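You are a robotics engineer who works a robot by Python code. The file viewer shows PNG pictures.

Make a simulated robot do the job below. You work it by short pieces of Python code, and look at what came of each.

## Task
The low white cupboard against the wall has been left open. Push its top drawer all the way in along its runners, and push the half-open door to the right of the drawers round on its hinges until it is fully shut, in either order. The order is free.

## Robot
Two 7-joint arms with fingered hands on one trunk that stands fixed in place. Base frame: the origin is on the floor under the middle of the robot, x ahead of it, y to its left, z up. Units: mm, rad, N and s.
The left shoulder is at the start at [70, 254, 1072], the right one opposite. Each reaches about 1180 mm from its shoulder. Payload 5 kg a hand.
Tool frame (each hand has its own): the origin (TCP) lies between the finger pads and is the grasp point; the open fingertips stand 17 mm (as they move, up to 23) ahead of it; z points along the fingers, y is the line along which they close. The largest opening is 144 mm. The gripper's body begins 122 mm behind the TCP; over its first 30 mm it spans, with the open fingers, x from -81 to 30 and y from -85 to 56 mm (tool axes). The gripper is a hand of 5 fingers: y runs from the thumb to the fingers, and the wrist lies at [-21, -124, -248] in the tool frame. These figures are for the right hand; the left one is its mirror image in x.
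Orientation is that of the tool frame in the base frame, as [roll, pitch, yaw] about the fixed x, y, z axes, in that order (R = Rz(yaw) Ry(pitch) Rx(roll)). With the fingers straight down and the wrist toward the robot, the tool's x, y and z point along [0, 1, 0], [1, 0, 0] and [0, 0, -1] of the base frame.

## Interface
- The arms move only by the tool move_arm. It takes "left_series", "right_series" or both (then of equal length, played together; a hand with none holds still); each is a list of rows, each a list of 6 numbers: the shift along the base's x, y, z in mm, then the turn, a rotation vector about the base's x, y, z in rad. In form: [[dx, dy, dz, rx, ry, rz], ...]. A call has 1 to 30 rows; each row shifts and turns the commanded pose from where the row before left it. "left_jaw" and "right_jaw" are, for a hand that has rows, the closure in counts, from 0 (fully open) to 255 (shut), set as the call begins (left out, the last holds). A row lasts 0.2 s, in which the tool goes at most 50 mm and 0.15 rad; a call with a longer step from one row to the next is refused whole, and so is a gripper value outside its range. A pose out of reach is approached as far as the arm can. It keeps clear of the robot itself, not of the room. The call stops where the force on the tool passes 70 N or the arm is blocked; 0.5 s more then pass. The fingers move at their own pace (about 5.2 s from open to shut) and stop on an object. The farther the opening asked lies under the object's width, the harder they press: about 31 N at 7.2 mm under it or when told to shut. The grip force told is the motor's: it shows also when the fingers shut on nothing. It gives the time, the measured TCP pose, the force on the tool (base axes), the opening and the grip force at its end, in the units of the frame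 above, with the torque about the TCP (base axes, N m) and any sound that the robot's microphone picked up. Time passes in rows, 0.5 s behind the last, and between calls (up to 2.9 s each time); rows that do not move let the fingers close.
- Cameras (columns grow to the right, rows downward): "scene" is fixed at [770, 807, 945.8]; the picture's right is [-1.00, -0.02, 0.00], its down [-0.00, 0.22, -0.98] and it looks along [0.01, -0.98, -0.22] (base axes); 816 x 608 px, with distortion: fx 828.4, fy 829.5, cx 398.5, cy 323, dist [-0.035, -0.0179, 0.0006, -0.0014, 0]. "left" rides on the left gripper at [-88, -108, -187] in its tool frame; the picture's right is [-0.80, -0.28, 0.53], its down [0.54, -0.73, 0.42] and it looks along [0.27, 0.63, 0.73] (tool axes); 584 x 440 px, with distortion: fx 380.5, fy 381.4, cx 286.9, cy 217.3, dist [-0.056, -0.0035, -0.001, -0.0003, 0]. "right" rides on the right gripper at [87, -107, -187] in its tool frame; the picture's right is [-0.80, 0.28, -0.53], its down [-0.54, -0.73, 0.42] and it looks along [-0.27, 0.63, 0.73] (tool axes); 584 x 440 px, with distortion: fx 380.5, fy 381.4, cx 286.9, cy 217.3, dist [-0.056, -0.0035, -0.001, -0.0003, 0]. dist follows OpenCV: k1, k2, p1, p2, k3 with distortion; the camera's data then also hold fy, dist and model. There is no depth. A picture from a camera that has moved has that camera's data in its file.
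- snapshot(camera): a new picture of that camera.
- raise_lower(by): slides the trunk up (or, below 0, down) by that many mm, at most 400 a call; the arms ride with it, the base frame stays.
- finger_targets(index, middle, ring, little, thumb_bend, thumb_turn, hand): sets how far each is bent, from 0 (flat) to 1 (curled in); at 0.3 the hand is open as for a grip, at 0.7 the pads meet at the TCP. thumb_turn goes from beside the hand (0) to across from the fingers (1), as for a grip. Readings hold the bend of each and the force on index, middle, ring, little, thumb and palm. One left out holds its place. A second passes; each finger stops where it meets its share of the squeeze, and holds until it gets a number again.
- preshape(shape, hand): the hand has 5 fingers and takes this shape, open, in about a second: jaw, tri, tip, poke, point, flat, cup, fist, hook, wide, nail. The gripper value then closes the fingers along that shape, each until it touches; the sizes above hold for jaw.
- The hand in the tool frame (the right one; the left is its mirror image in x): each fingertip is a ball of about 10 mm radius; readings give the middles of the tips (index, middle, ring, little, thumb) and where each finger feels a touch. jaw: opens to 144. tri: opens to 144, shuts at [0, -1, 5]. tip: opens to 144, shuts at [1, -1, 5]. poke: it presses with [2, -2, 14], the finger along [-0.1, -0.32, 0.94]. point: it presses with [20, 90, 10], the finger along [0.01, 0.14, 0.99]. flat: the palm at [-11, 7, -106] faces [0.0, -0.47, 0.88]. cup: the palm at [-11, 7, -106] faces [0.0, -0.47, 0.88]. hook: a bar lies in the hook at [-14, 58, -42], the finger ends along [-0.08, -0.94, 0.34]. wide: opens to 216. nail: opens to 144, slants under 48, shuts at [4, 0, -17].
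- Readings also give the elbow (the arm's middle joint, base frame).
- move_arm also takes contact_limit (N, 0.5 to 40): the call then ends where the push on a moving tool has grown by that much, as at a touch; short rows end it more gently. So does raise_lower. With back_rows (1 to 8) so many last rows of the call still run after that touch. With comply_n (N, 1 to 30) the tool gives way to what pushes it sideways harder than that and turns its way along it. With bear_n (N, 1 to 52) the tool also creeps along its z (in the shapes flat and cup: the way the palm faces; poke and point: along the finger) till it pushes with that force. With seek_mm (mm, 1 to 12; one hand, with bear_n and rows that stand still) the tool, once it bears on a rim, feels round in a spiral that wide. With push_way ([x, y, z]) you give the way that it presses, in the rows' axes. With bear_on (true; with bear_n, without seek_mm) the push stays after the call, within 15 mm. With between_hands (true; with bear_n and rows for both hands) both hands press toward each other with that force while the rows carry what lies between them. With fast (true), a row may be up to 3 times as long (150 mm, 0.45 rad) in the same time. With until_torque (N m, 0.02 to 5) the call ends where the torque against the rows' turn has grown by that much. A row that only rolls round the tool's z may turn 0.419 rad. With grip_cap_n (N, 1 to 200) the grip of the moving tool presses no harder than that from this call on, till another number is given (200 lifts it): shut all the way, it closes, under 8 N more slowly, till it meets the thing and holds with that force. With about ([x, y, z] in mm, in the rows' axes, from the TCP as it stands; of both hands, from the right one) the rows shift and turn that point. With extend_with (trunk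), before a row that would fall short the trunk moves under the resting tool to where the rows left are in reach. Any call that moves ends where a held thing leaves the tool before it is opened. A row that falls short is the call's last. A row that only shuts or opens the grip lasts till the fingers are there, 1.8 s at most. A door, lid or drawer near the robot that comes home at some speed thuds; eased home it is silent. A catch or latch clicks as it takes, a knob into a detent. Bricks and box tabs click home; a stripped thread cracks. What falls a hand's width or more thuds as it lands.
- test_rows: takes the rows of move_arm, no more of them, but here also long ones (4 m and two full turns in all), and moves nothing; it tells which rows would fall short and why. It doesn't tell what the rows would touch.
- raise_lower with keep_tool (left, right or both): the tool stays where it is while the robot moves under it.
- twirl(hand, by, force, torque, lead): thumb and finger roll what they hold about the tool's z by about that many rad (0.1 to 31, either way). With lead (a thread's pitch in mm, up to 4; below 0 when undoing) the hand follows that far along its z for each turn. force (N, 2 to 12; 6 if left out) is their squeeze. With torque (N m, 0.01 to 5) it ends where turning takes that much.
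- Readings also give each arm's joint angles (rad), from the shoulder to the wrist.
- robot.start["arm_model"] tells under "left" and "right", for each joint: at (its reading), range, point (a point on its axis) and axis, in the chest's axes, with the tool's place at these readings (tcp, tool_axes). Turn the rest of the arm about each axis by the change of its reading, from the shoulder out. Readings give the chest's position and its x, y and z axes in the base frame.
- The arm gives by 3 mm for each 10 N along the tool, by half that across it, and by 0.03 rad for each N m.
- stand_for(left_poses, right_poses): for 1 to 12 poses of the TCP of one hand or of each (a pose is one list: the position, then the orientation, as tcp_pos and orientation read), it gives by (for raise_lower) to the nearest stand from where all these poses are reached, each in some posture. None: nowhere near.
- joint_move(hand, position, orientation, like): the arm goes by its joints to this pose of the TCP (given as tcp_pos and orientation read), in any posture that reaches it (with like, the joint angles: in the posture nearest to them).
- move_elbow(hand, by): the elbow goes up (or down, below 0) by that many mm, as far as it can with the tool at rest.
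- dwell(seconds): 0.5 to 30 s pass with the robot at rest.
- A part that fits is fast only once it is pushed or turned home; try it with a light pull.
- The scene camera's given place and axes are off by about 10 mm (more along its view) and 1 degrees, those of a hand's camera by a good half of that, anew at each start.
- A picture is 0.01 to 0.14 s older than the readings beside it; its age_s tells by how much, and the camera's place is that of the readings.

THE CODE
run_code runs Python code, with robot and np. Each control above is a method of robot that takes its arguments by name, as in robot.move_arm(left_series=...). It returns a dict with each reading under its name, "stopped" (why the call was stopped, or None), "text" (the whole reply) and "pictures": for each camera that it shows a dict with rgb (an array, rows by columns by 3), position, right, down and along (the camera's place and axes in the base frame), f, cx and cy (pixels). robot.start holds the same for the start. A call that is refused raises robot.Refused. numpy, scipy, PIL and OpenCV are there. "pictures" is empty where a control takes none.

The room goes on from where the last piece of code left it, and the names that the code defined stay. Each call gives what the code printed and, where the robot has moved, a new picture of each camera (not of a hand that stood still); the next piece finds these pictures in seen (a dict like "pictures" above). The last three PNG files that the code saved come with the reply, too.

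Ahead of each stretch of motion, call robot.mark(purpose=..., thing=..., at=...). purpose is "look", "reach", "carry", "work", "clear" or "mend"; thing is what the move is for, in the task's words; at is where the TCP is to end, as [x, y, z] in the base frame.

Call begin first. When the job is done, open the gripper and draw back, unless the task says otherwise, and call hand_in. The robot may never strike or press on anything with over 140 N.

Request:
begin()

```text
The code runs in /workdir/runs/start0.
clock: 0.0
left_tcp_pos: [781.5, 288.6, 865.6]
left_orientation: [-3.14, 0.001, 1.57]
left_ft_force: [0.0, 0.4, -0.8]
left_ft_torque: [0.0, -0.02, 0.01]
left_width: 143.4
left_finger_force: 0.0
left_shape: jaw
left_bend: [0.3, 0.3, 0.3, 0.3, 0.3, 0.97]
left_finger forces: [0.0, 0.0, 0.1, 0.1, 0.0, 0.1]
left_fingertips: [[-8.8, 80.5, 5.1], [15.9, 82.4, 5.8], [38.7, 82.8, -0.9], [61.0, 79.7, -27.3], [0.8, -83.3, 3.6]]
left_joint angles: [0.798, 0.478, -0.279, 1.888, 0.524, -1.864, 0.403]
left_elbow: [395.4, 460.7, 800.7]
right_tcp_pos: [754.8, -351.3, 832.3]
right_orientation: [-3.141, -0.001, 1.571]
right_ft_force: [-0.4, 0.0, 0.0]
right_ft_torque: [-0.01, 0.0, 0.0]
right_width: 143.8
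right_finger_force: 0.0
right_shape: jaw
right_bend: [0.3, 0.3, 0.3, 0.3, 0.3, 0.97]
right_finger forces: [0.0, 0.0, 0.0, 0.0, 0.1, 0.0]
right_fingertips: [[8.4, 81.0, 4.8], [-16.7, 82.2, 6.1], [-39.1, 83.3, -0.4], [-60.6, 80.5, -26.4], [0.3, -83.0, 3.3]]
right_joint angles: [0.869, 0.92, -0.614, 1.939, 0.864, -1.531, 0.658]
right_elbow: [316.0, -614.7, 902.9]
trunk travel left (down, up): [-170.0, 770.0]
chest position: [5.6, -0.1, 1072.5]
chest axes: [[1.0, -0.0002, -0.0057], [0.0002, 1.0, 0.0006], [0.0057, -0.0006, 1.0]]
at 0 s; pictures: scene, right, left
```

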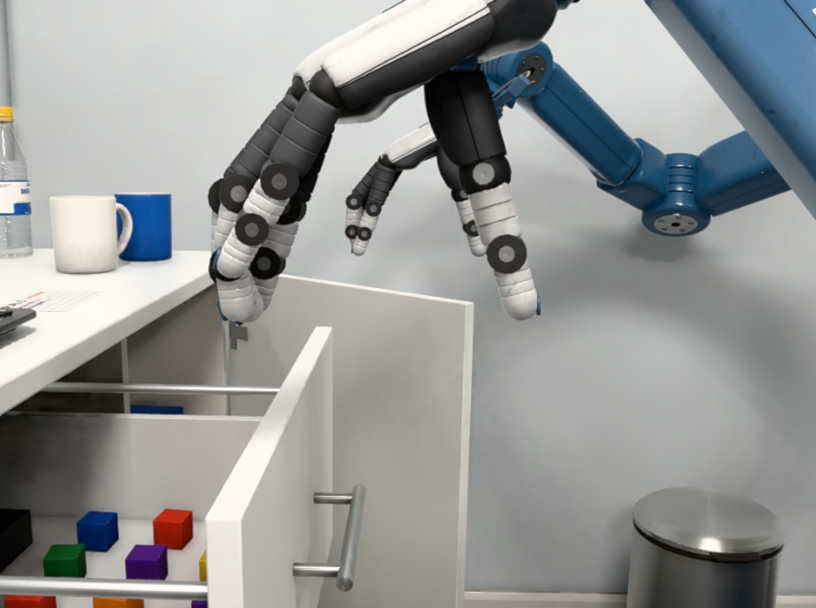

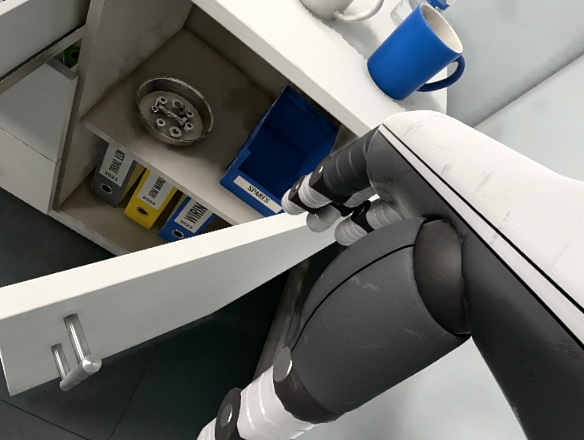

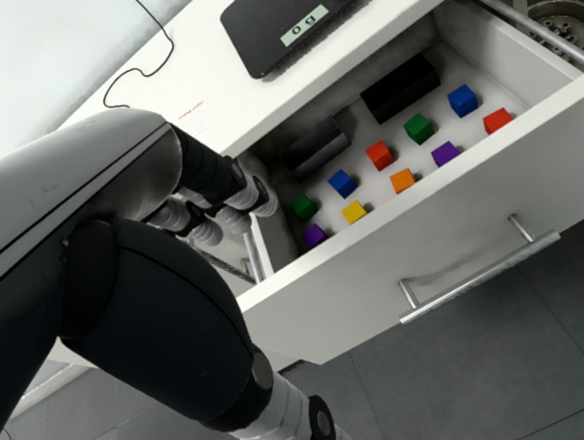

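```python
import cv2, numpy as np
from PIL import Image
S=robot.start
print(S.keys())
for k,p in S['pictures'].items():
    print(k,{a:(b if a!='rgb' else b.shape) for a,b in p.items()})
    Image.fromarray(p['rgb']).resize((p['rgb'].shape[1]*2,p['rgb'].shape[0]*2),Image.LANCZOS).save(f's_{k}.png')
print(S['arm_model'])
```

```text
dict_keys(['stopped', 'text', 'clock', 'left_tcp_pos', 'left_orientation', 'left_ft_force', 'left_ft_torque', 'left_width', 'left_finger_force', 'left_shape', 'left_bend', 'left_finger forces', 'left_fingertips', 'left_joint angles', 'left_elbow', 'right_tcp_pos', 'right_orientation', 'right_ft_force', 'right_ft_torque', 'right_width', 'right_finger_force', 'right_shape', 'right_bend', 'right_finger forces', 'right_fingertips', 'right_joint angles', 'right_elbow', 'trunk travel left (down, up)', 'chest position', 'chest axes', 'pictures', 'arm_model'])
scene {'position': array([770. , 807. , 945.8]), 'right': array([-0.9999, -0.0151,  0.    ]), 'down': array([-0.0033,  0.2155, -0.9765]), 'along': array([ 0.0148, -0.9764, -0.2155]), 'f': 828.4, 'cx': 398.5, 'cy': 323.0, 'fy': 829.5, 'dist': array([-0.035 , -0.0179,  0.0006, -0.0014,  0.    ]), 'model': 'radial', 'age_s': 0.02, 'rgb': (608, 816, 3)}
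right {'position': array([ 648.7, -263.8, 1019.2]), 'right': array([ 0.2846, -0.797 ,  0.5328]), 'down': array([-0.7258, -0.5422, -0.4234]), 'along': array([ 0.6262, -0.2662, -0.7328]), 'f': 380.5, 'cx': 286.9, 'cy': 217.3, 'fy': 381.4, 'dist': array([-0.056 , -0.0035, -0.001 , -0.0003,  0.    ]), 'model': 'radial', 'age_s': 0.019, 'rgb': (440, 584, 3)}
left {'position': array([ 673.8,  202.6, 1054.8]), 'right': array([-0.2844, -0.7962, -0.534 ]), 'down': array([-0.7257,  0.5428, -0.4229]), 'along': array([ 0.6265,  0.2672, -0.7322]), 'f': 380.5, 'cx': 286.9, 'cy': 217.3, 'fy': 381.4, 'dist': array([-0.056 , -0.0035, -0.001 , -0.0003,  0.    ]), 'model': 'radial', 'age_s': 0.035, 'rgb': (440, 584, 3)}
{'left': {'at': [0.79744, 0.47874, -0.27925, 1.8881, 0.52325, -1.86331, 0.40352], 'range': [[-1.15192, 2.96706], [-0.40143, 2.56563], [-2.56563, 2.56563], [0.03491, 2.51327], [-2.86234, 2.86234], [-2.00713, 2.00713], [-3.00197, 3.00197]], 'point': [[63.9, 172.3, 0.7], [63.9, 254.4, 0.7], [153.5, 319.0, -85.9], [389.5, 461.2, -266.7], [491.2, 421.9, -174.8], [644.5, 311.5, 50.2], [678.0, 311.5, 6.6]], 'axis': [[0.0, -1.0, 0.0006], [0.6944, 0.0004, 0.7196], [-0.6387, -0.4602, 0.6166], [0.1271, -0.8535, -0.5053], [-0.5217, 0.3758, -0.7659], [-0.3114, -0.9197, -0.2391], [-0.6101, 0.0006, 0.7923]], 'slides': [False, False, False, False, False, False, False], 'tcp': [771.4, 290.1, -196.7], 'tool_axes': [[0.0003, 1.0, -0.0005], [0.9999, -0.0003, 0.0104], [0.0104, -0.0005, -0.9999]]}, 'right': {'at': [0.86865, 0.92049, -0.61366, 1.93906, 0.86429, -1.53135, 0.65834], 'range': [[-1.15192, 2.96706], [-0.40143, 2.56563], [-2.56563, 2.56563], [0.03491, 2.51327], [-2.86234, 2.86234], [-2.00713, 2.00713], [-3.00197, 3.00197]], 'point': [[63.9, -171.1, 0.9], [63.9, -253.1, 1.0], [129.1, -364.9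, -53.5], [312.0, -613.4, -168.9], [428.2, -550.5, -115.1], [619.2, -370.7, 17.1], [652.7, -370.7, -26.4]], 'axis': [[0.0, -1.0, 0.0006], [-0.6415, -0.0005, -0.7671], [0.4644, -0.7961, -0.3879], [-0.1298, -0.4944, 0.8595], [0.6501, 0.6121, 0.4503], [0.4852, -0.7904, 0.3739], [0.61, -0.0005, -0.7924]], 'slides': [False, False, False, False, False, False, False], 'tcp': [746.0, -349.6, -229.8], 'tool_axes': [[-0.0005, 1.0, -0.0009], [0.9999, 0.0005, 0.0102], [0.0102, -0.0009, -0.9999]]}}
at 0 s; pictures: s_scene.png, s_right.png, s_left.png
```

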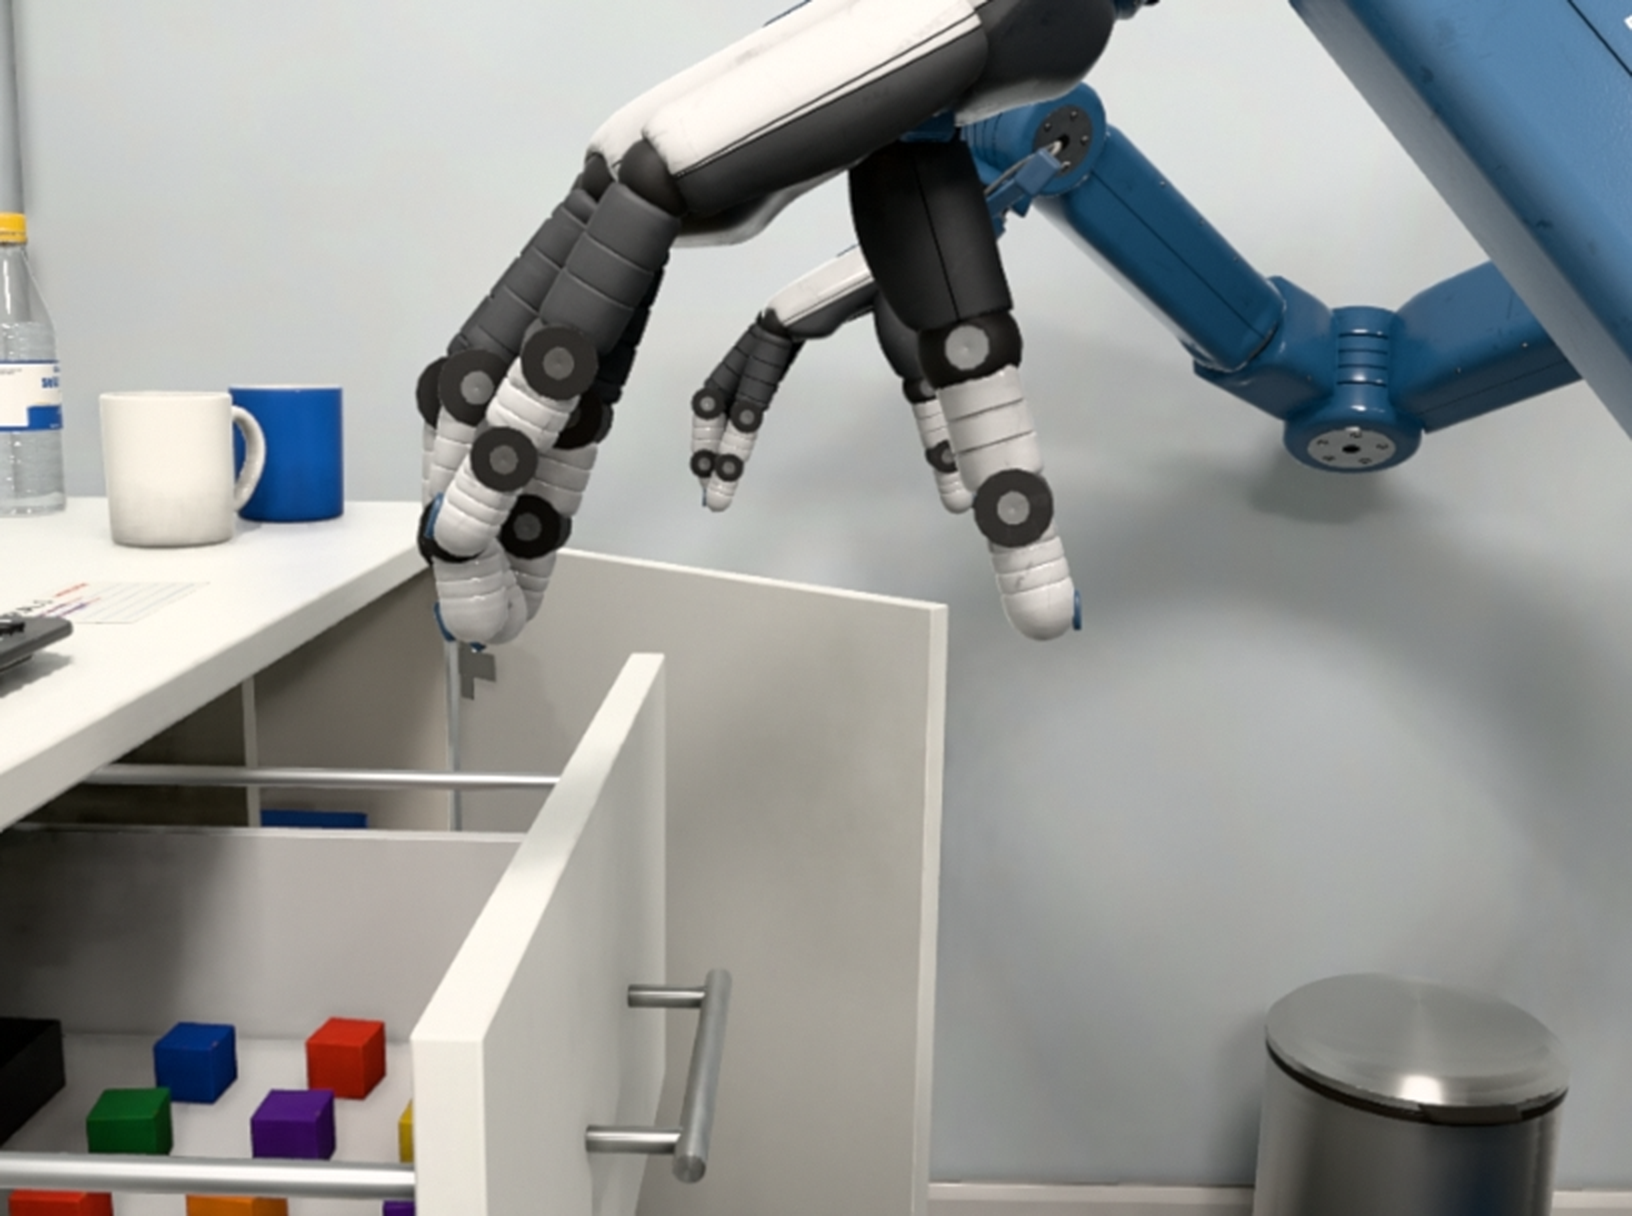

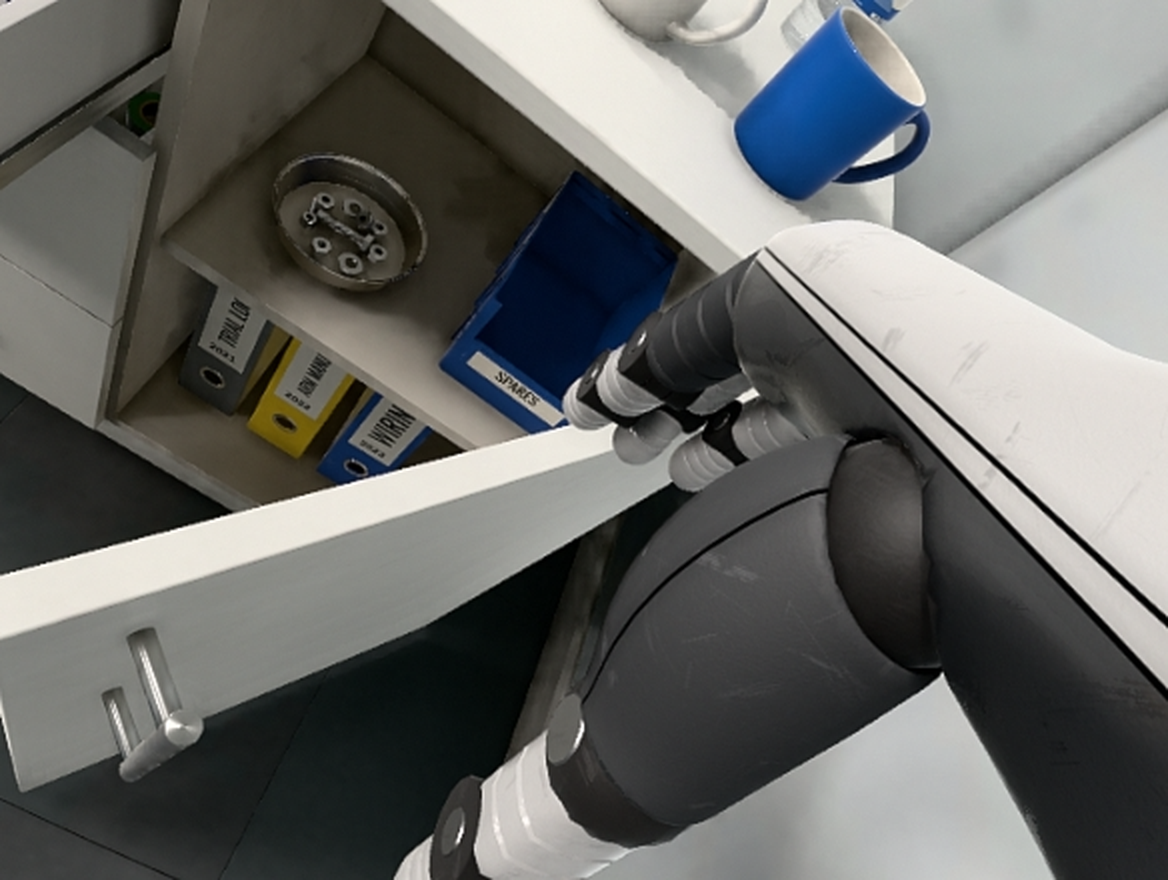

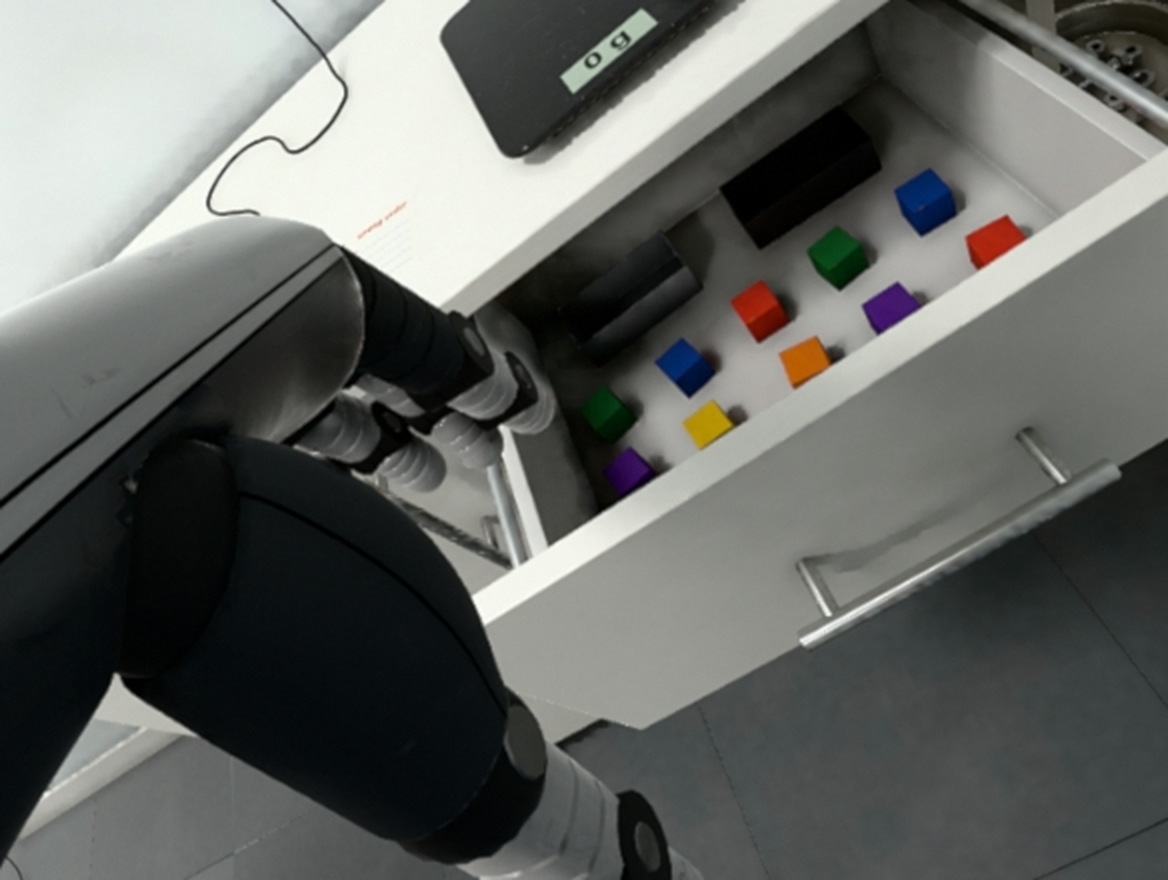

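```python
from scipy.spatial.transform import Rotation as Rot
np.set_printoptions(precision=3,suppress=True)
def Kof(p): return np.array([[p['f'],0,p['cx']],[0,p.get('fy',p['f']),p['cy']],[0,0,1.]])
def ray(p,u,v):
    x,y=cv2.undistortPoints(np.array([[[u,v]]],float),Kof(p),np.array(p['dist'],float))[0,0]
    d=x*np.array(p['right'])+y*np.array(p['down'])+np.array(p['along'])
    return np.array(p['position'],float),d/np.linalg.norm(d)
def ray2(p,u,v,s=2): return ray(p,(u+.5)/s-.5,(v+.5)/s-.5)
def proj(p,X):
    X=np.atleast_2d(np.array(X,float))-p['position']
    C=np.stack([X@p['right'],X@p['down'],X@p['along']],1)
    return cv2.projectPoints(C,np.zeros(3),np.zeros(3),Kof(p),np.array(p['dist'],float))[0][:,0]
def tri(*rs):
    A=np.zeros((3,3));b=np.zeros(3)
    for o,d in rs:
        M=np.eye(3)-np.outer(d,d);A+=M;b+=M@o
    X=np.linalg.solve(A,b)
    return X,[round(float(np.linalg.norm(np.cross(X-o,d))),1) for o,d in rs]
def onp(r,ax,val):
    o,d=r;return o+d*(val-o[ax])/d[ax]
P0=S['pictures'];sc,L,Rr=P0['scene'],P0['left'],P0['right']
for n,a,b in [('postL',(590,1138),(804,567)),('postR',(632,995),(1025,435)),('barL',(689,1165),(805,641)),('barR',(719,978),(1116,470)),('bluecube top',(196,1036),(924,190)),('redcube top',(346,1031),(995,238)),('green top',(130,1106),(836,248))]:
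    print(n,tri(ray2(sc,*a),ray2(L,*b)))
print('blue mug top centre',tri(ray2(sc,286,386),ray2(Rr,882,57)))
# known fingertips
for h in ['left','right']:
    R=Rot.from_euler('xyz',S[h+'_orientation']).as_matrix()
    T=np.array(S[h+'_tcp_pos'])+np.array(S[h+'_fingertips'])@R.T
    print(h,T,proj(sc,T)*2,proj(P0[h],T)*2)
for z in [740,750,760,770,780,790]:
    print(z,'drawer top outer: scene',onp(ray2(sc,482,1041),2,z),onp(ray2(sc,664,654),2,z),'left',onp(ray2(L,487,624),2,z),onp(ray2(L,1167,183),2,z))
    print('   door top outer: scene',onp(ray2(sc,947,604),2,z),onp(ray2(sc,565,548),2,z),'right',onp(ray2(Rr,0,640),2,z),onp(ray2(Rr,610,452),2,z))
```

```text
postL (array([853.288, 254.06 , 638.105]), [1.4, 1.4])
postR (array([854.86 , 116.974, 633.465]), [0.2, 0.2])
barL (array([815.53 , 273.101, 638.619]), [1.2, 1.2])
barR (array([816.164,  94.349, 631.526]), [0.9, 0.9])
bluecube top (array([1086.09 ,   42.437,  576.175]), [1.6, 1.6])
redcube top (array([1012.556,   33.694,  575.827]), [2.0, 2.0])
green top (array([1088.276,  118.204,  577.049]), [0.9, 0.9])
blue mug top centre (array([1165.873, -413.718,  875.903]), [5.0, 5.0])
left [[861.985 279.731 860.381]
 [863.903 304.428 859.653]
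 [864.332 327.235 866.329]
 [861.292 349.564 892.712]
 [698.195 289.463 862.132]] [[ 536.724  551.38 ]
 [ 517.112  566.52 ]
 [ 500.891  557.196]
 [ 492.986  476.392]
 [1049.122  552.17 ]] [[543.696 400.708]
 [492.447 434.175]
 [435.87  458.376]
 [343.495 468.295]
 [684.447 893.956]]
right [[ 835.795 -342.879  827.46 ]
 [ 837.    -367.977  826.135]
 [ 838.108 -390.383  832.612]
 [ 835.328 -411.91   858.592]
 [ 671.798 -351.014  829.049]] [[727.189 454.906]
 [727.5   453.131]
 [727.626 440.971]
 [732.758 402.536]
 [962.758 451.94 ]] [[612.329 402.486]
 [663.183 438.732]
 [719.258 461.329]
 [810.089 470.094]
 [467.953 900.799]]
740 drawer top outer: scene [864.02  383.628 740.   ] [ 859.227 -104.699  740.   ] left [868.    403.038 740.   ] [872.465  26.863 740.   ]
   door top outer: scene [ 688.522 -255.461  740.   ] [ 973.018 -482.959  740.   ] right [ 692.321 -217.997  740.   ] [ 891.417 -386.669  740.   ]
750 drawer top outer: scene [859.452 404.2   750.   ] [854.891 -60.399 750.   ] left [861.831 396.671 750.   ] [866.154  32.445 750.   ]
   door top outer: scene [ 692.481 -203.835  750.   ] [ 963.153 -420.279  750.   ] right [ 690.759 -219.637  750.   ] [ 882.724 -382.268  750.   ]
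760 drawer top outer: scene [854.883 424.772 760.   ] [850.556 -16.099 760.   ] left [855.662 390.304 760.   ] [859.844  38.028 760.   ]
   door top outer: scene [ 696.44  -152.209  760.   ] [ 953.288 -357.599  760.   ] right [ 689.196 -221.278  760.   ] [ 874.03  -377.868  760.   ]
770 drawer top outer: scene [850.315 445.344 770.   ] [846.22   28.202 770.   ] left [849.493 383.937 770.   ] [853.533  43.61  770.   ]
   door top outer: scene [ 700.399 -100.584  770.   ] [ 943.423 -294.918  770.   ] right [ 687.634 -222.918  770.   ] [ 865.337 -373.467  770.   ]
780 drawer top outer: scene [845.746 465.916 780.   ] [841.884  72.502 780.   ] left [843.324 377.569 780.   ] [847.222  49.193 780.   ]
   door top outer: scene [704.358 -48.958 780.   ] [ 933.559 -232.238  780.   ] right [ 686.072 -224.559  780.   ] [ 856.644 -369.066  780.   ]
790 drawer top outer: scene [841.178 486.488 790.   ] [837.549 116.802 790.   ] left [837.155 371.202 790.   ] [840.911  54.775 790.   ]
   door top outer: scene [708.317   2.668 790.   ] [ 923.694 -169.558  790.   ] right [ 684.509 -226.2    790.   ] [ 847.95  -364.665  790.   ]
at 0 s; pictures: none, as the robot has not moved
```

```python
from PIL import ImageDraw
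def tips(r,h):
    R=Rot.from_euler('xyz',r[h+'_orientation']).as_matrix()
    return np.array(r[h+'_tcp_pos'])+np.array(r[h+'_fingertips'])@R.T
def crop(p,box,s,name,pts=None,grid=20):
    im=Image.fromarray(p['rgb']).crop(box).resize(((box[2]-box[0])*s,(box[3]-box[1])*s),Image.BICUBIC)
    d=ImageDraw.Draw(im)
    for x in range((box[0]//grid+1)*grid,box[2],grid):
        X=(x-box[0]+.5)*s;d.line([X,0,X,8],fill=(255,0,0));d.text((X-8,10),str(x),fill=(255,0,0))
    for y in range((box[1]//grid+1)*grid,box[3],grid):
        Y=(y-box[1]+.5)*s;d.line([0,Y,8,Y],fill=(255,0,0));d.text((10,Y-5),str(y),fill=(255,0,0))
    if pts is not None:
        for u,v in proj(p,pts):
            X=(u-box[0]+.5)*s;Y=(v-box[1]+.5)*s
            d.ellipse([X-3,Y-3,X+3,Y+3],fill=(0,255,0))
    im.save(name)
TT=np.vstack([tips(S,'left'),tips(S,'right')])
crop(sc,(190,190,560,350),4,'a.png',TT)
crop(Rr,(0,150,400,440),3,'b.png',TT)
crop(L,(150,120,450,440),3,'c.png',TT)
```

```text
at 0 s; pictures: a.png, b.png, c.png
```

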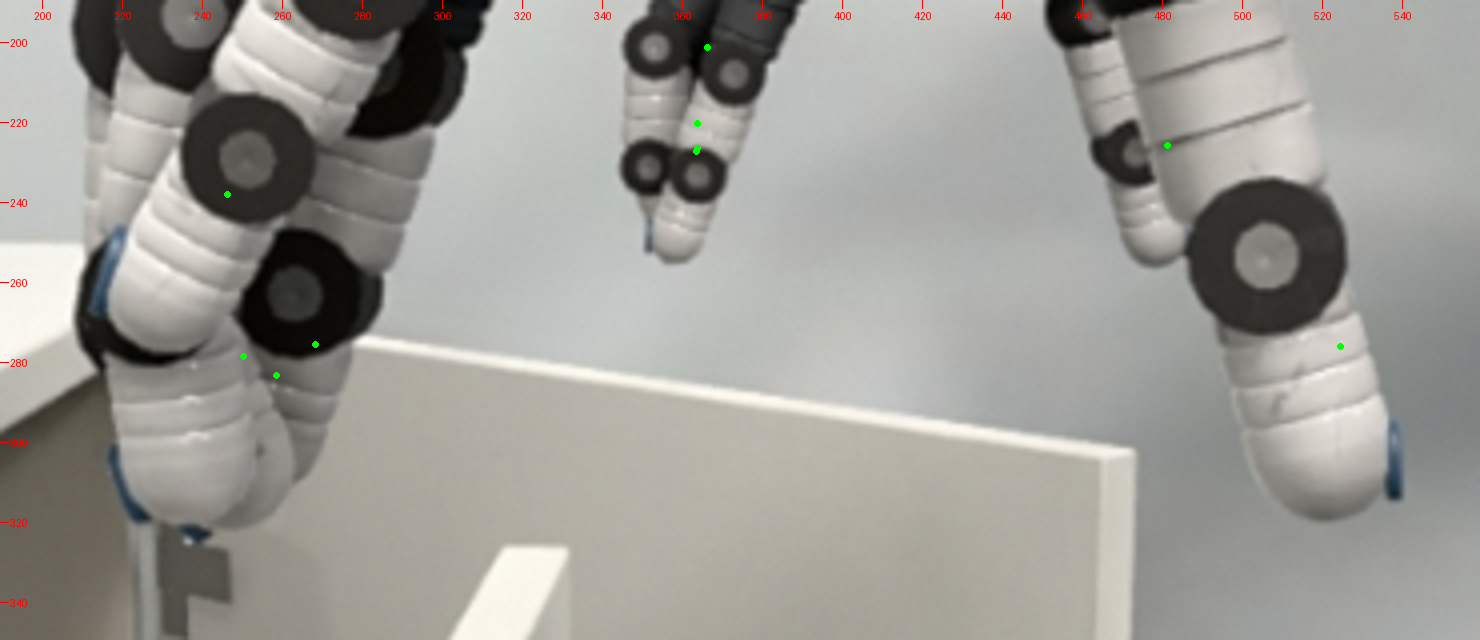

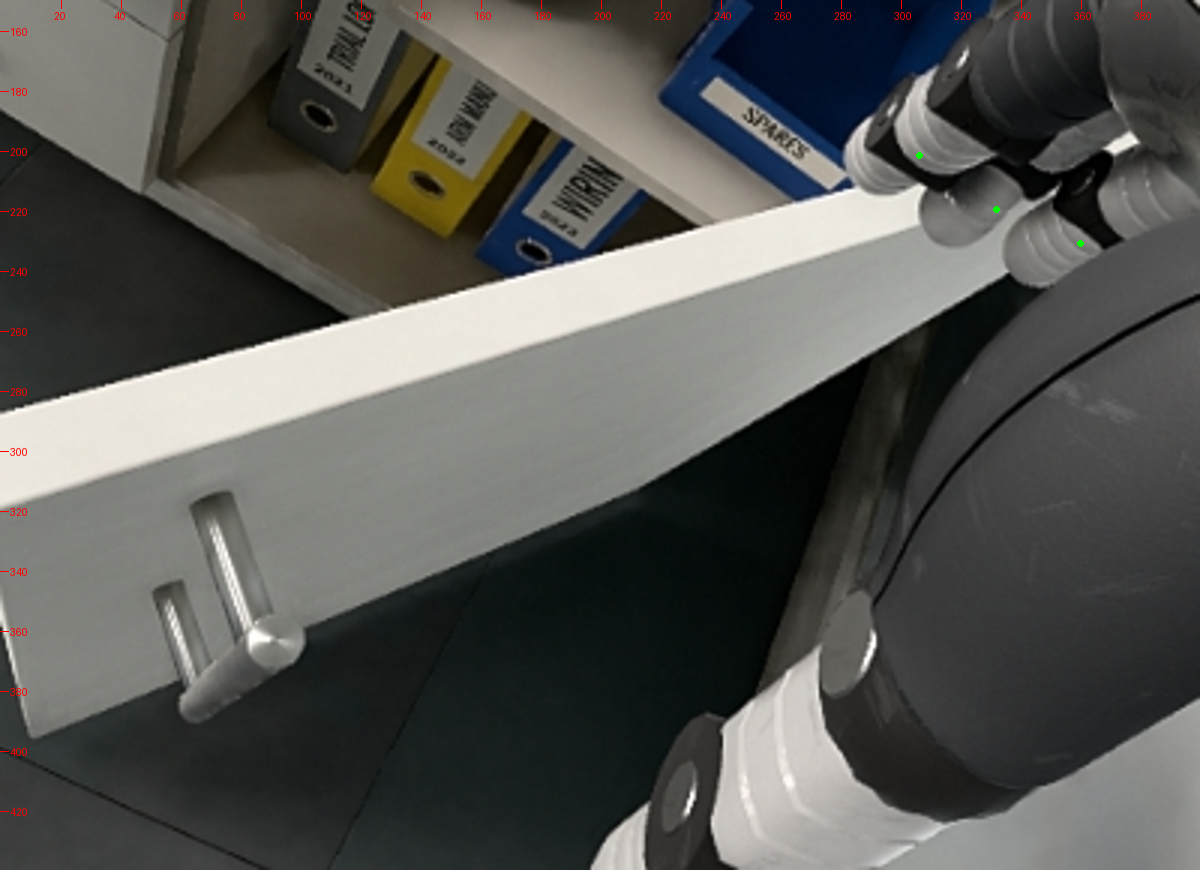

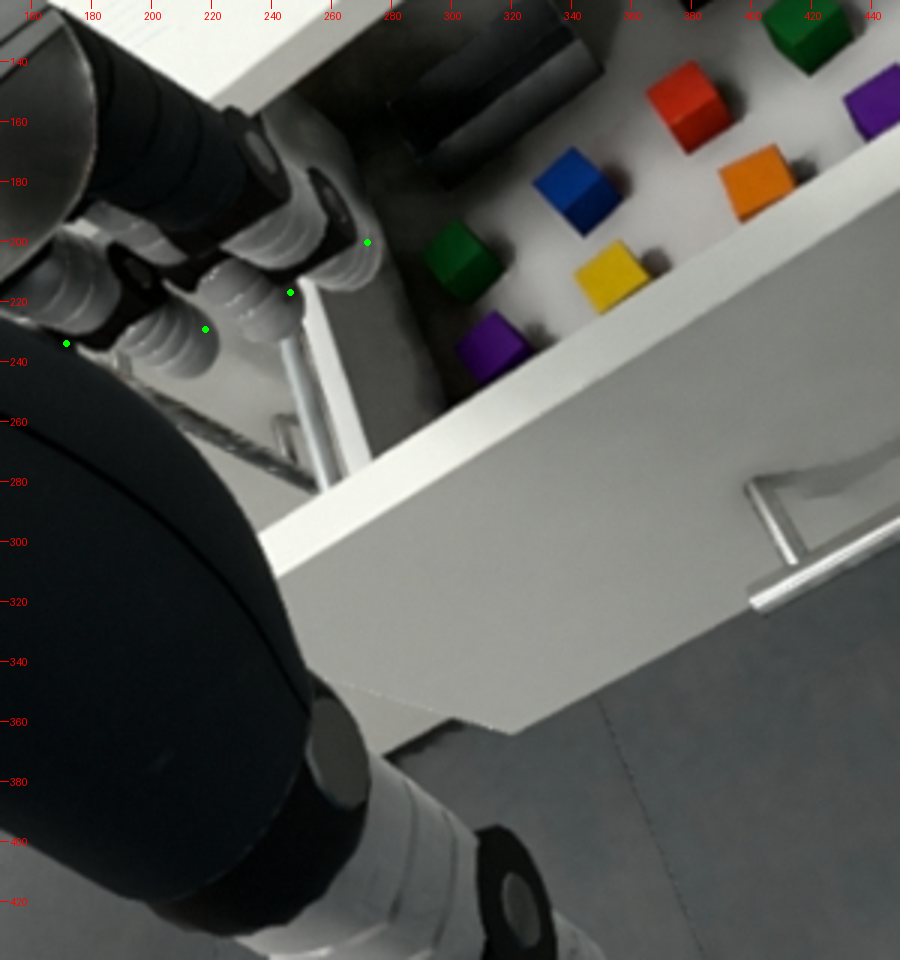

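```python
crop(sc,(0,230,500,608),3,'a.png')
crop(Rr,(0,0,400,260),4,'b.png')
crop(L,(200,0,584,380),3,'c.png')
```

```text
at 0 s; pictures: a.png, b.png, c.png
```

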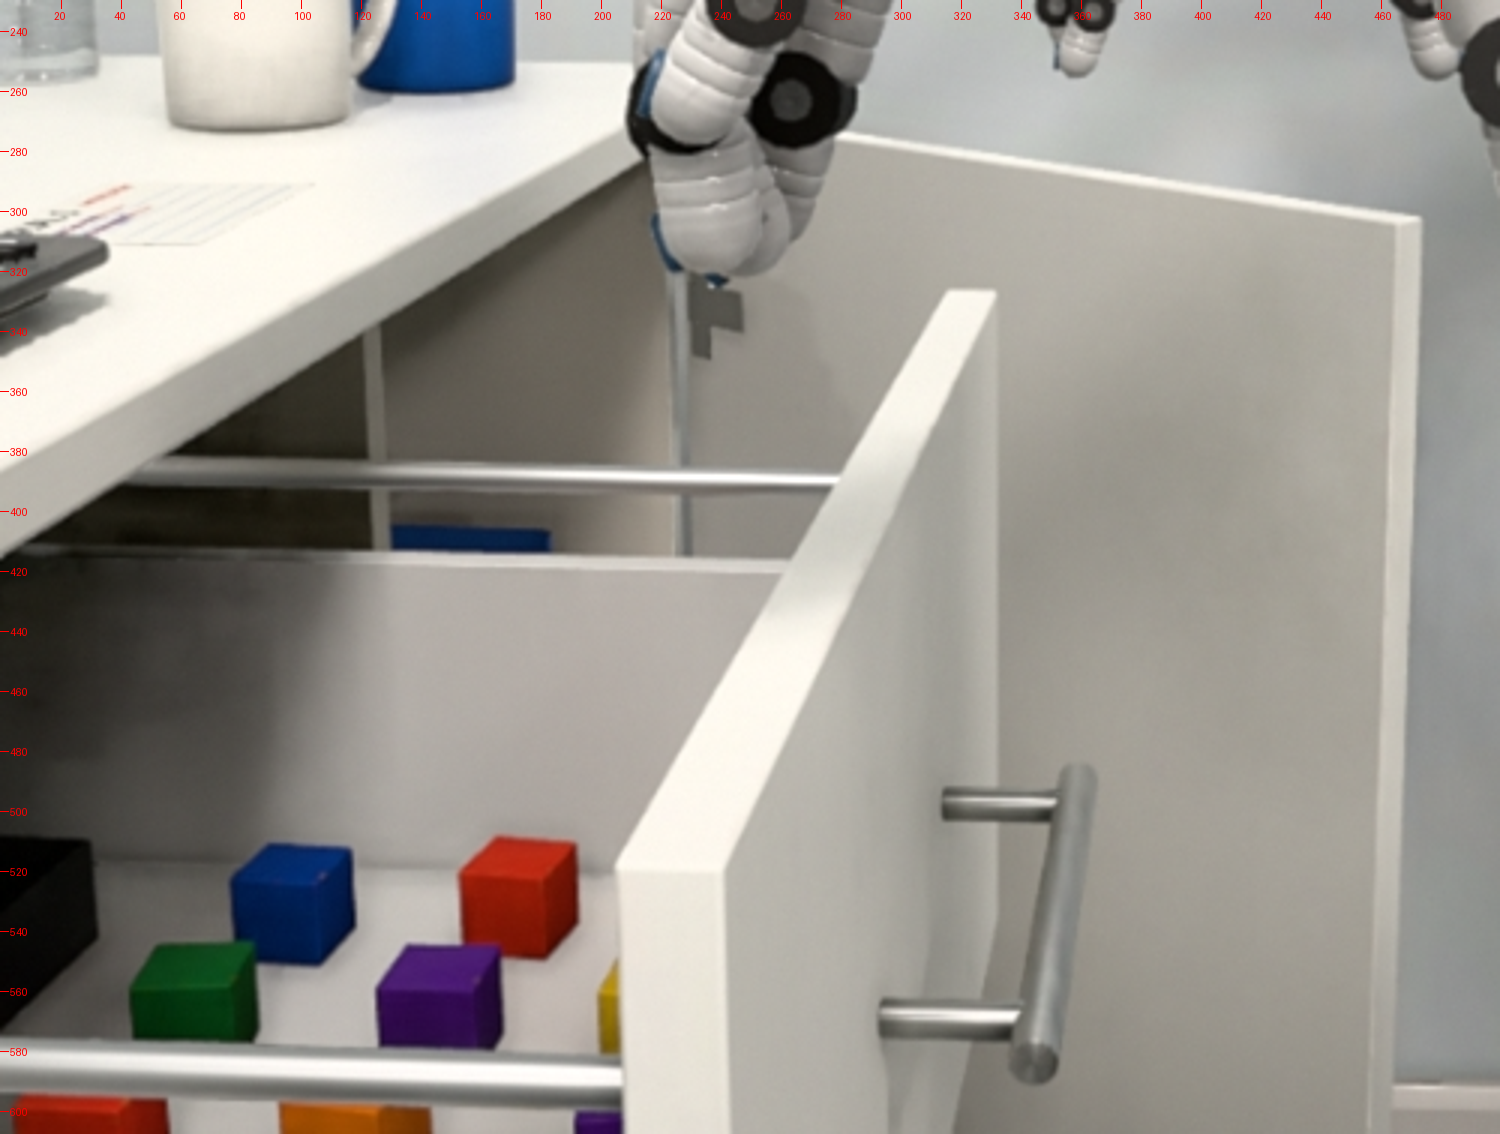

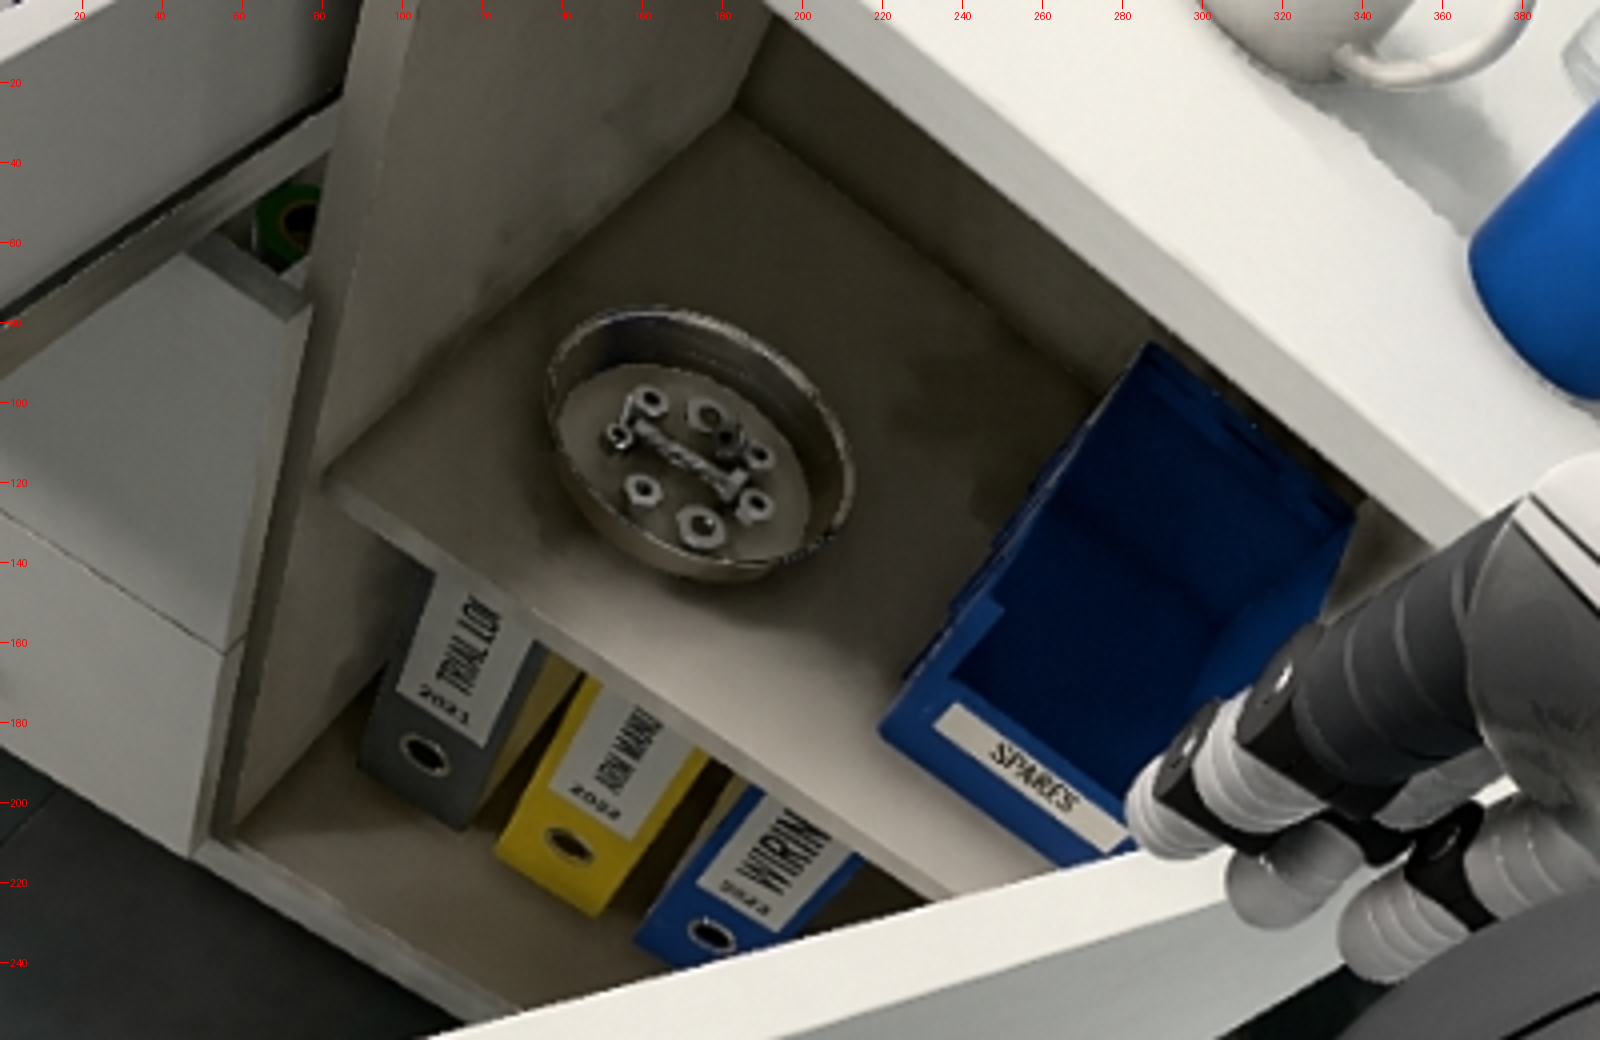

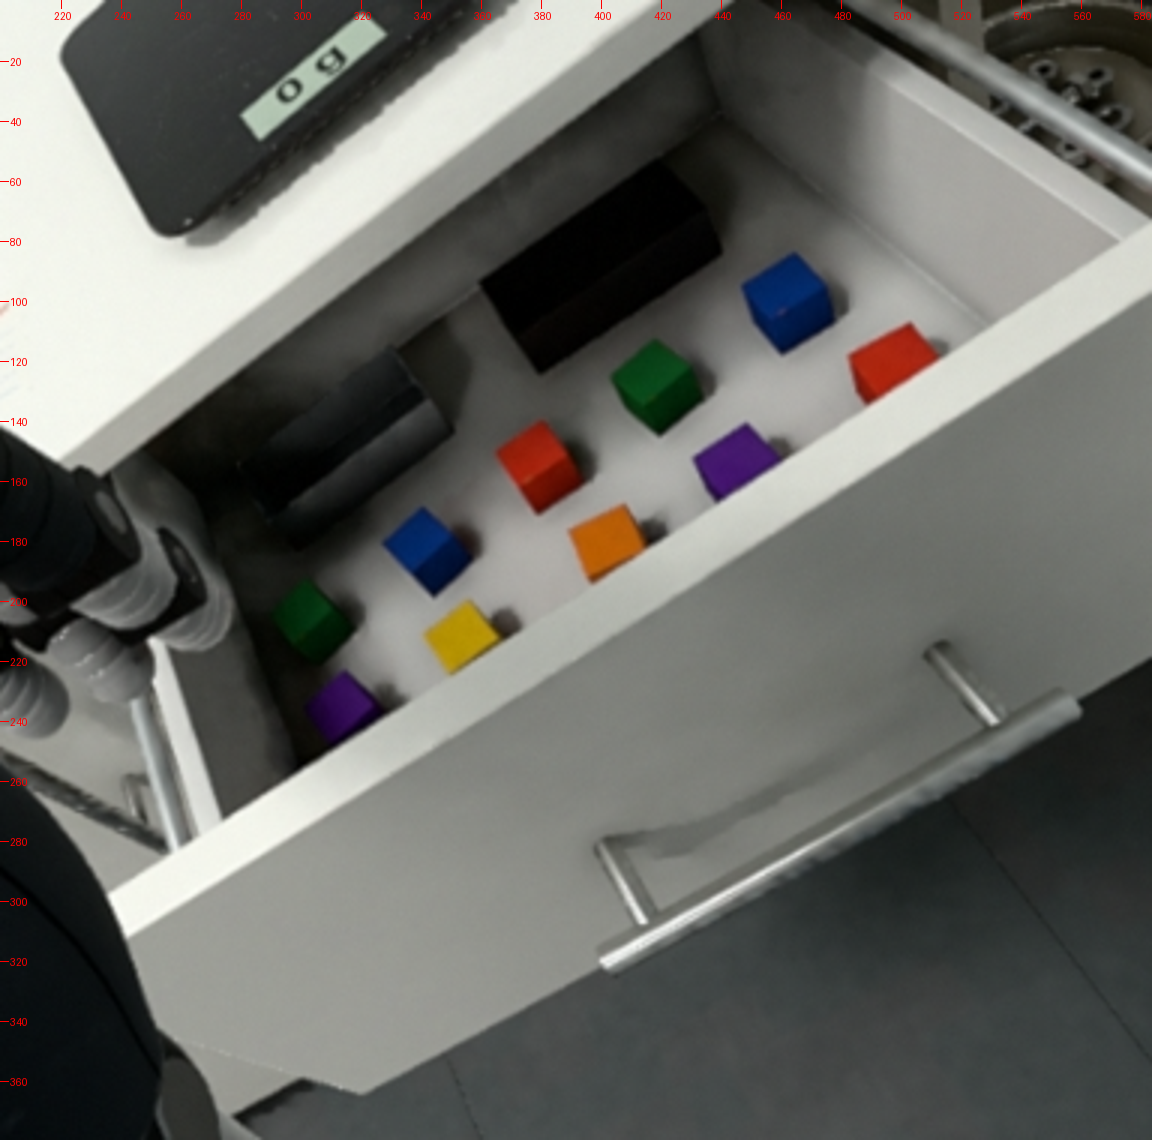

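```python
from scipy.optimize import least_squares
cs=lambda X,Y:(X/3-.5,230+Y/3-.5)
cr=lambda X,Y:(X/4-.5,Y/4-.5)
cr3=lambda X,Y:(X/3-.5,150+Y/3-.5)
cl=lambda X,Y:(200+X/3-.5,Y/3-.5)
init=dict(psi=0,xd=850,t=18,zt=770,zb=540,yl=410,yr=-30,xt=1060,ztop=800,zund=775,xf=1065,hx=1060,hy=-470,th=1.0,W=440,zdb=80,ypl=254,ypr=117,zh=650,xb=812,ybl=273,ybr=94,z23=310,sh=390,zp1=700,zp2=570,hb=38)
names=list(init)
def adj(p,c):
    q=dict(p);R=Rot.from_rotvec(c[3:]).as_matrix()
    q['position']=p['position']+c[:3]
    for k in ['right','down','along']:q[k]=R@p[k]
    return q
def res(x,verbose=False):
    m=dict(zip(names,x));c=x[len(names):].reshape(3,6)
    s,l,r=adj(sc,c[0]),adj(L,c[1]),adj(Rr,c[2])
    globals().update({'M_'+k:v for k,v in m.items()})
    Rz=Rot.from_euler('z',m['psi']).as_matrix();O=np.array([1000,0,0.])
    W=lambda a,b,z:Rz@(np.array([a,b,z])-O)+O
    ey=Rz[:,1];ez=np.array([0,0,1.])
    du=Rz@np.array([-np.sin(m['th']),np.cos(m['th']),0]);dn=Rz@np.array([-np.cos(m['th']),-np.sin(m['th']),0])
    D=lambda s_,n,z:W(m['hx'],m['hy'],z)+du*s_+dn*n
    out=[]
    def pt(cam,X,uv,sg=1):out.extend((proj(cam,X)[0]-uv)/sg)
    def ln(cam,X,d,*uvs,sg=1):
        n=np.cross(X-cam['position'],d);n/=np.linalg.norm(n)
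        for uv in uvs:out.append(ray(cam,*uv)[1]@n*cam['f']/sg)
    TL,TR=tips(S,'left'),tips(S,'right')
    for X,uv in [(TL[4],(520.5,301.5)),(TL[2],(235.5,302.5)),(TL[3],(232,262)),(TL[1],(246,305)),(TR[4],(478,248.5)),(TR[0],(358,248))]:pt(s,X,uv,2.5)
    for X,uv in zip(TR,[(292.5,203),(317.5,220),(345.5,234)]):pt(r,X,uv,3)
    for X,uv in zip(TL,[(265.5,205.5),(239.5,222),(211,234)]):pt(l,X,uv,3)
    xd,t,zt,zb,yl,yr=[m[k] for k in 'xd t zt zb yl yr'.split()]
    pt(s,W(xd,yl,zt),cs(724,870));pt(s,W(xd+t,yl,zt),cs(617,868));pt(s,W(xd,yr,zt),cs(996,290));pt(s,W(xd+t,yr,zt),cs(947,290));pt(s,W(xd,yr,zb),cs(998,915),3)
    for X,a,b in [(W(xd,m['ypl'],m['zh']),cs(881,1016),cl(606,848)),(W(xd,m['ypr'],m['zh']),cs(945,803),cl(937,651)),(W(m['xb'],m['ybl'],m['zh']),cs(1034,1060),cl(606,964)),(W(m['xb'],m['ybr'],m['zh']),cs(1078,780),cl(1073,702))]:pt(s,X,a);pt(l,X,b)
    U=W(m['xt'],0,m['zund']);T=W(m['xt'],0,m['ztop'])
    ln(s,U,ey,cs(0,556),cs(365,327),cs(640,160));ln(s,T,ey,cs(0,470),cs(600,135),sg=3)
    ln(r,U,ey,cr(765,5),cr(1430,548));ln(r,T,ey,cr(862,2),cr(1500,508))
    ln(l,U,ey,cl(105,472),cl(730,5));ln(l,T,ey,cl(65,460),cl(650,5))
    ln(l,W(xd+t,0,zt),ey,cl(110,892),cl(1150,222));ln(l,W(xd,0,zt),ey,cl(130,936),cl(1150,295));pt(l,W(xd,yl,zb),cl(362,1094));ln(l,W(xd,0,zb),ey,cl(1150,660))
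    pt(r,W(m['xf'],yr,zb-3),cr(286,321));pt(r,W(m['xf'],yr,m['z23']),cr(222,654));pt(r,W(m['xf'],yr,m['zdb']),cr(190,857))
    ln(r,W(m['xf'],yr,m['z23']),ey,cr(0,508));ln(r,W(m['xf'],yr,m['zdb']),ey,cr(0,745))
    out.append((m['z23']-(zb-1.5+m['zdb'])/2)/3)
    pt(s,D(m['W'],0,zt),cs(1421,218));pt(s,D(m['W'],-t,zt),cs(1397,224));ln(s,D(m['W'],0,zt),ez,cs(1392,1100));ln(s,D(m['W'],-t,zt),ez,cs(1369,1100));ln(s,D(0,0,zt),du,cs(850,131))
    ln(s,D(0,-t,zt),ez,cs(690,400),cs(693,550))
    ln(r,D(0,-t,zt),du,cr(430,1036),cr(1130,853),cr3(0,412));ln(r,D(0,0,zt),du,cr(780,1036),cr(1225,900),cr3(0,508))
    pt(r,D(m['W'],0,m['zdb']),cr3(33,738));pt(r,D(0,0,m['zdb']),cr3(640,488),2);ln(r,D(m['W'],0,zt),ez,cr3(0,598))
    pt(r,D(m['sh'],0,m['zp1']),cr3(211,503),2);pt(r,D(m['sh'],0,m['zp2']),cr3(168,590),2);pt(r,D(m['sh'],xd-m['xb'],m['zp1']+20),cr3(275,641),2)
    out.append(m['hb']-38)
    out.extend(c[0,:3]/10);out.extend(c[0,3:]/.017)
    for i in(1,2):out.extend(c[i,:3]/5);out.extend(c[i,3:]/.01)
    return np.array(out)
x0=np.r_[list(init.values()),np.zeros(18)]
f=least_squares(res,x0,x_scale='jac',loss='soft_l1')
sd=np.sqrt(np.diag(np.linalg.inv(f.jac.T@f.jac)))
for n,v,e in zip(names,f.x,sd):print(n,round(v,3),'+-',round(e,3))
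CC=f.x[len(names):].reshape(3,6);print(CC);print(np.round(res(f.x),1))
M=dict(zip(names,f.x))
```

```text
psi 0.0 +- 0.003
xd 846.056 +- 1.113
t 17.469 +- 0.432
zt 775.328 +- 1.204
zb 542.933 +- 3.295
yl 417.665 +- 2.799
yr -55.059 +- 2.483
xt 1029.382 +- 18.563
ztop 802.081 +- 11.262
zund 782.921 +- 12.036
xf 1048.636 +- 3.968
hx 1045.833 +- 2.827
hy -530.439 +- 4.633
th 0.867 +- 0.008
W 471.783 +- 4.994
zdb 71.585 +- 8.721
ypl 244.407 +- 2.103
ypr 115.891 +- 2.641
zh 658.685 +- 2.047
xb 807.93 +- 1.114
ybl 264.023 +- 2.008
ybr 95.428 +- 2.82
z23 305.973 +- 5.878
sh 425.095 +- 5.061
zp1 709.42 +- 8.071
zp2 573.949 +- 14.279
hb 38.0 +- 1.0
[[ -3.469 -15.546   1.354  -0.023   0.013  -0.   ]
 [  0.841  -6.094  -1.371  -0.001  -0.      0.002]
 [ -0.437  -1.874   8.881  -0.014  -0.001  -0.003]]
[-0.3  0.5  0.6 -0.2  0.4 -0.5 -0.1  0.7 -0.  -0.1  0.4  0.1  0.2  0.
  0.2  0.3  0.  -0.6 -0.3 -0.3 -0.1 -0.3  0.  -0.3  0.  -0.1 -0.1 -0.3
  0.4  0.6 -0.   0.3  0.  -0.1  0.1  0.3 -0.3 -1.5 -0.7  0.1 -0.1 -0.4
 -0.   0.4  0.1 -0.4  0.2 -0.6 -0.1  0.3  0.   0.4 -0.5 -0.3  0.2  0.1
 -1.  -0.4  3.3  1.1 -0.3 -0.8  0.2  0.8  0.6  0.2 -0.1 -0.2  0.7  0.2
 -0.2  0.1  0.6 -0.3 -0.1  0.3  0.3 -0.1 -0.2  0.1 -0.4 -0.3 -0.7 -0.
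  0.  -0.2  0.1 -0.2 -0.1 -0.4 -0.   0.5  0.1 -0.1  0.   0.1  0.1 -0.2
  0.2  0.1  0.  -0.  -0.  -0.1 -0.1  0.  -0.3 -1.6  0.1 -1.4  0.8 -0.
  0.2 -1.2 -0.3 -0.1 -0.   0.2 -0.1 -0.4  1.8 -1.4 -0.1 -0.3]
at 0 s; pictures: none, as the robot has not moved
```

```python
scc,Lc,Rc=adj(sc,CC[0]),adj(L,CC[1]),adj(Rr,CC[2])
print('side wall foot',onp(ray(Rc,254,370),2,0),onp(ray(Rc,288,275),2,0))
def Rt(pitch,yaw=0): # start orientation pitched up, then yawed
    R0=np.array([[0,1,0],[1,0,0],[0,0,-1.]])
    return Rot.from_euler('z',yaw).as_matrix()@Rot.from_euler('y',-pitch).as_matrix()@R0
def pose(r,h): return np.array(r[h+'_tcp_pos'],float),Rot.from_euler('xyz',r[h+'_orientation']).as_matrix()
def rows(ps):
    return [[*map(float,b[0]-a[0]),*map(float,Rot.from_matrix(b[1]@a[1].T).as_rotvec())] for a,b in zip(ps[:-1],ps[1:])]
A=np.array
print(robot.test_rows(left_series=rows([pose(S,'left'),(A([760,160,560.]),Rt(.45)),(A([1020,160,560.]),Rt(.45))]))['text'])
print(robot.test_rows(right_series=rows([pose(S,'right'),(A([760,-350,580.]),Rt(.35,.6)),(A([900,-230,580.]),Rt(.35,.3)),(A([1055,-190,580.]),Rt(.35,0))]))['text'])
```

```text
side wall foot [ 982.655 -733.569    0.   ] [1320.761 -738.236    0.   ]
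every row is in reach
left fingertips at the last pose, as now bent (base frame): [[1094.0, 152.0, 592.0], [1095.0, 177.0, 592.0], [1093.0, 200.0, 598.0], [1079.0, 222.0, 621.0], [945.0, 161.0, 523.0]]
every row is in reach
right fingertips at the last pose, as now bent (base frame): [[1133.0, -180.0, 605.0], [1134.0, -205.0, 604.0], [1133.0, -228.0, 610.0], [1121.0, -250.0, 634.0], [978.0, -189.0, 550.0]]
at 0 s; pictures: scene
```

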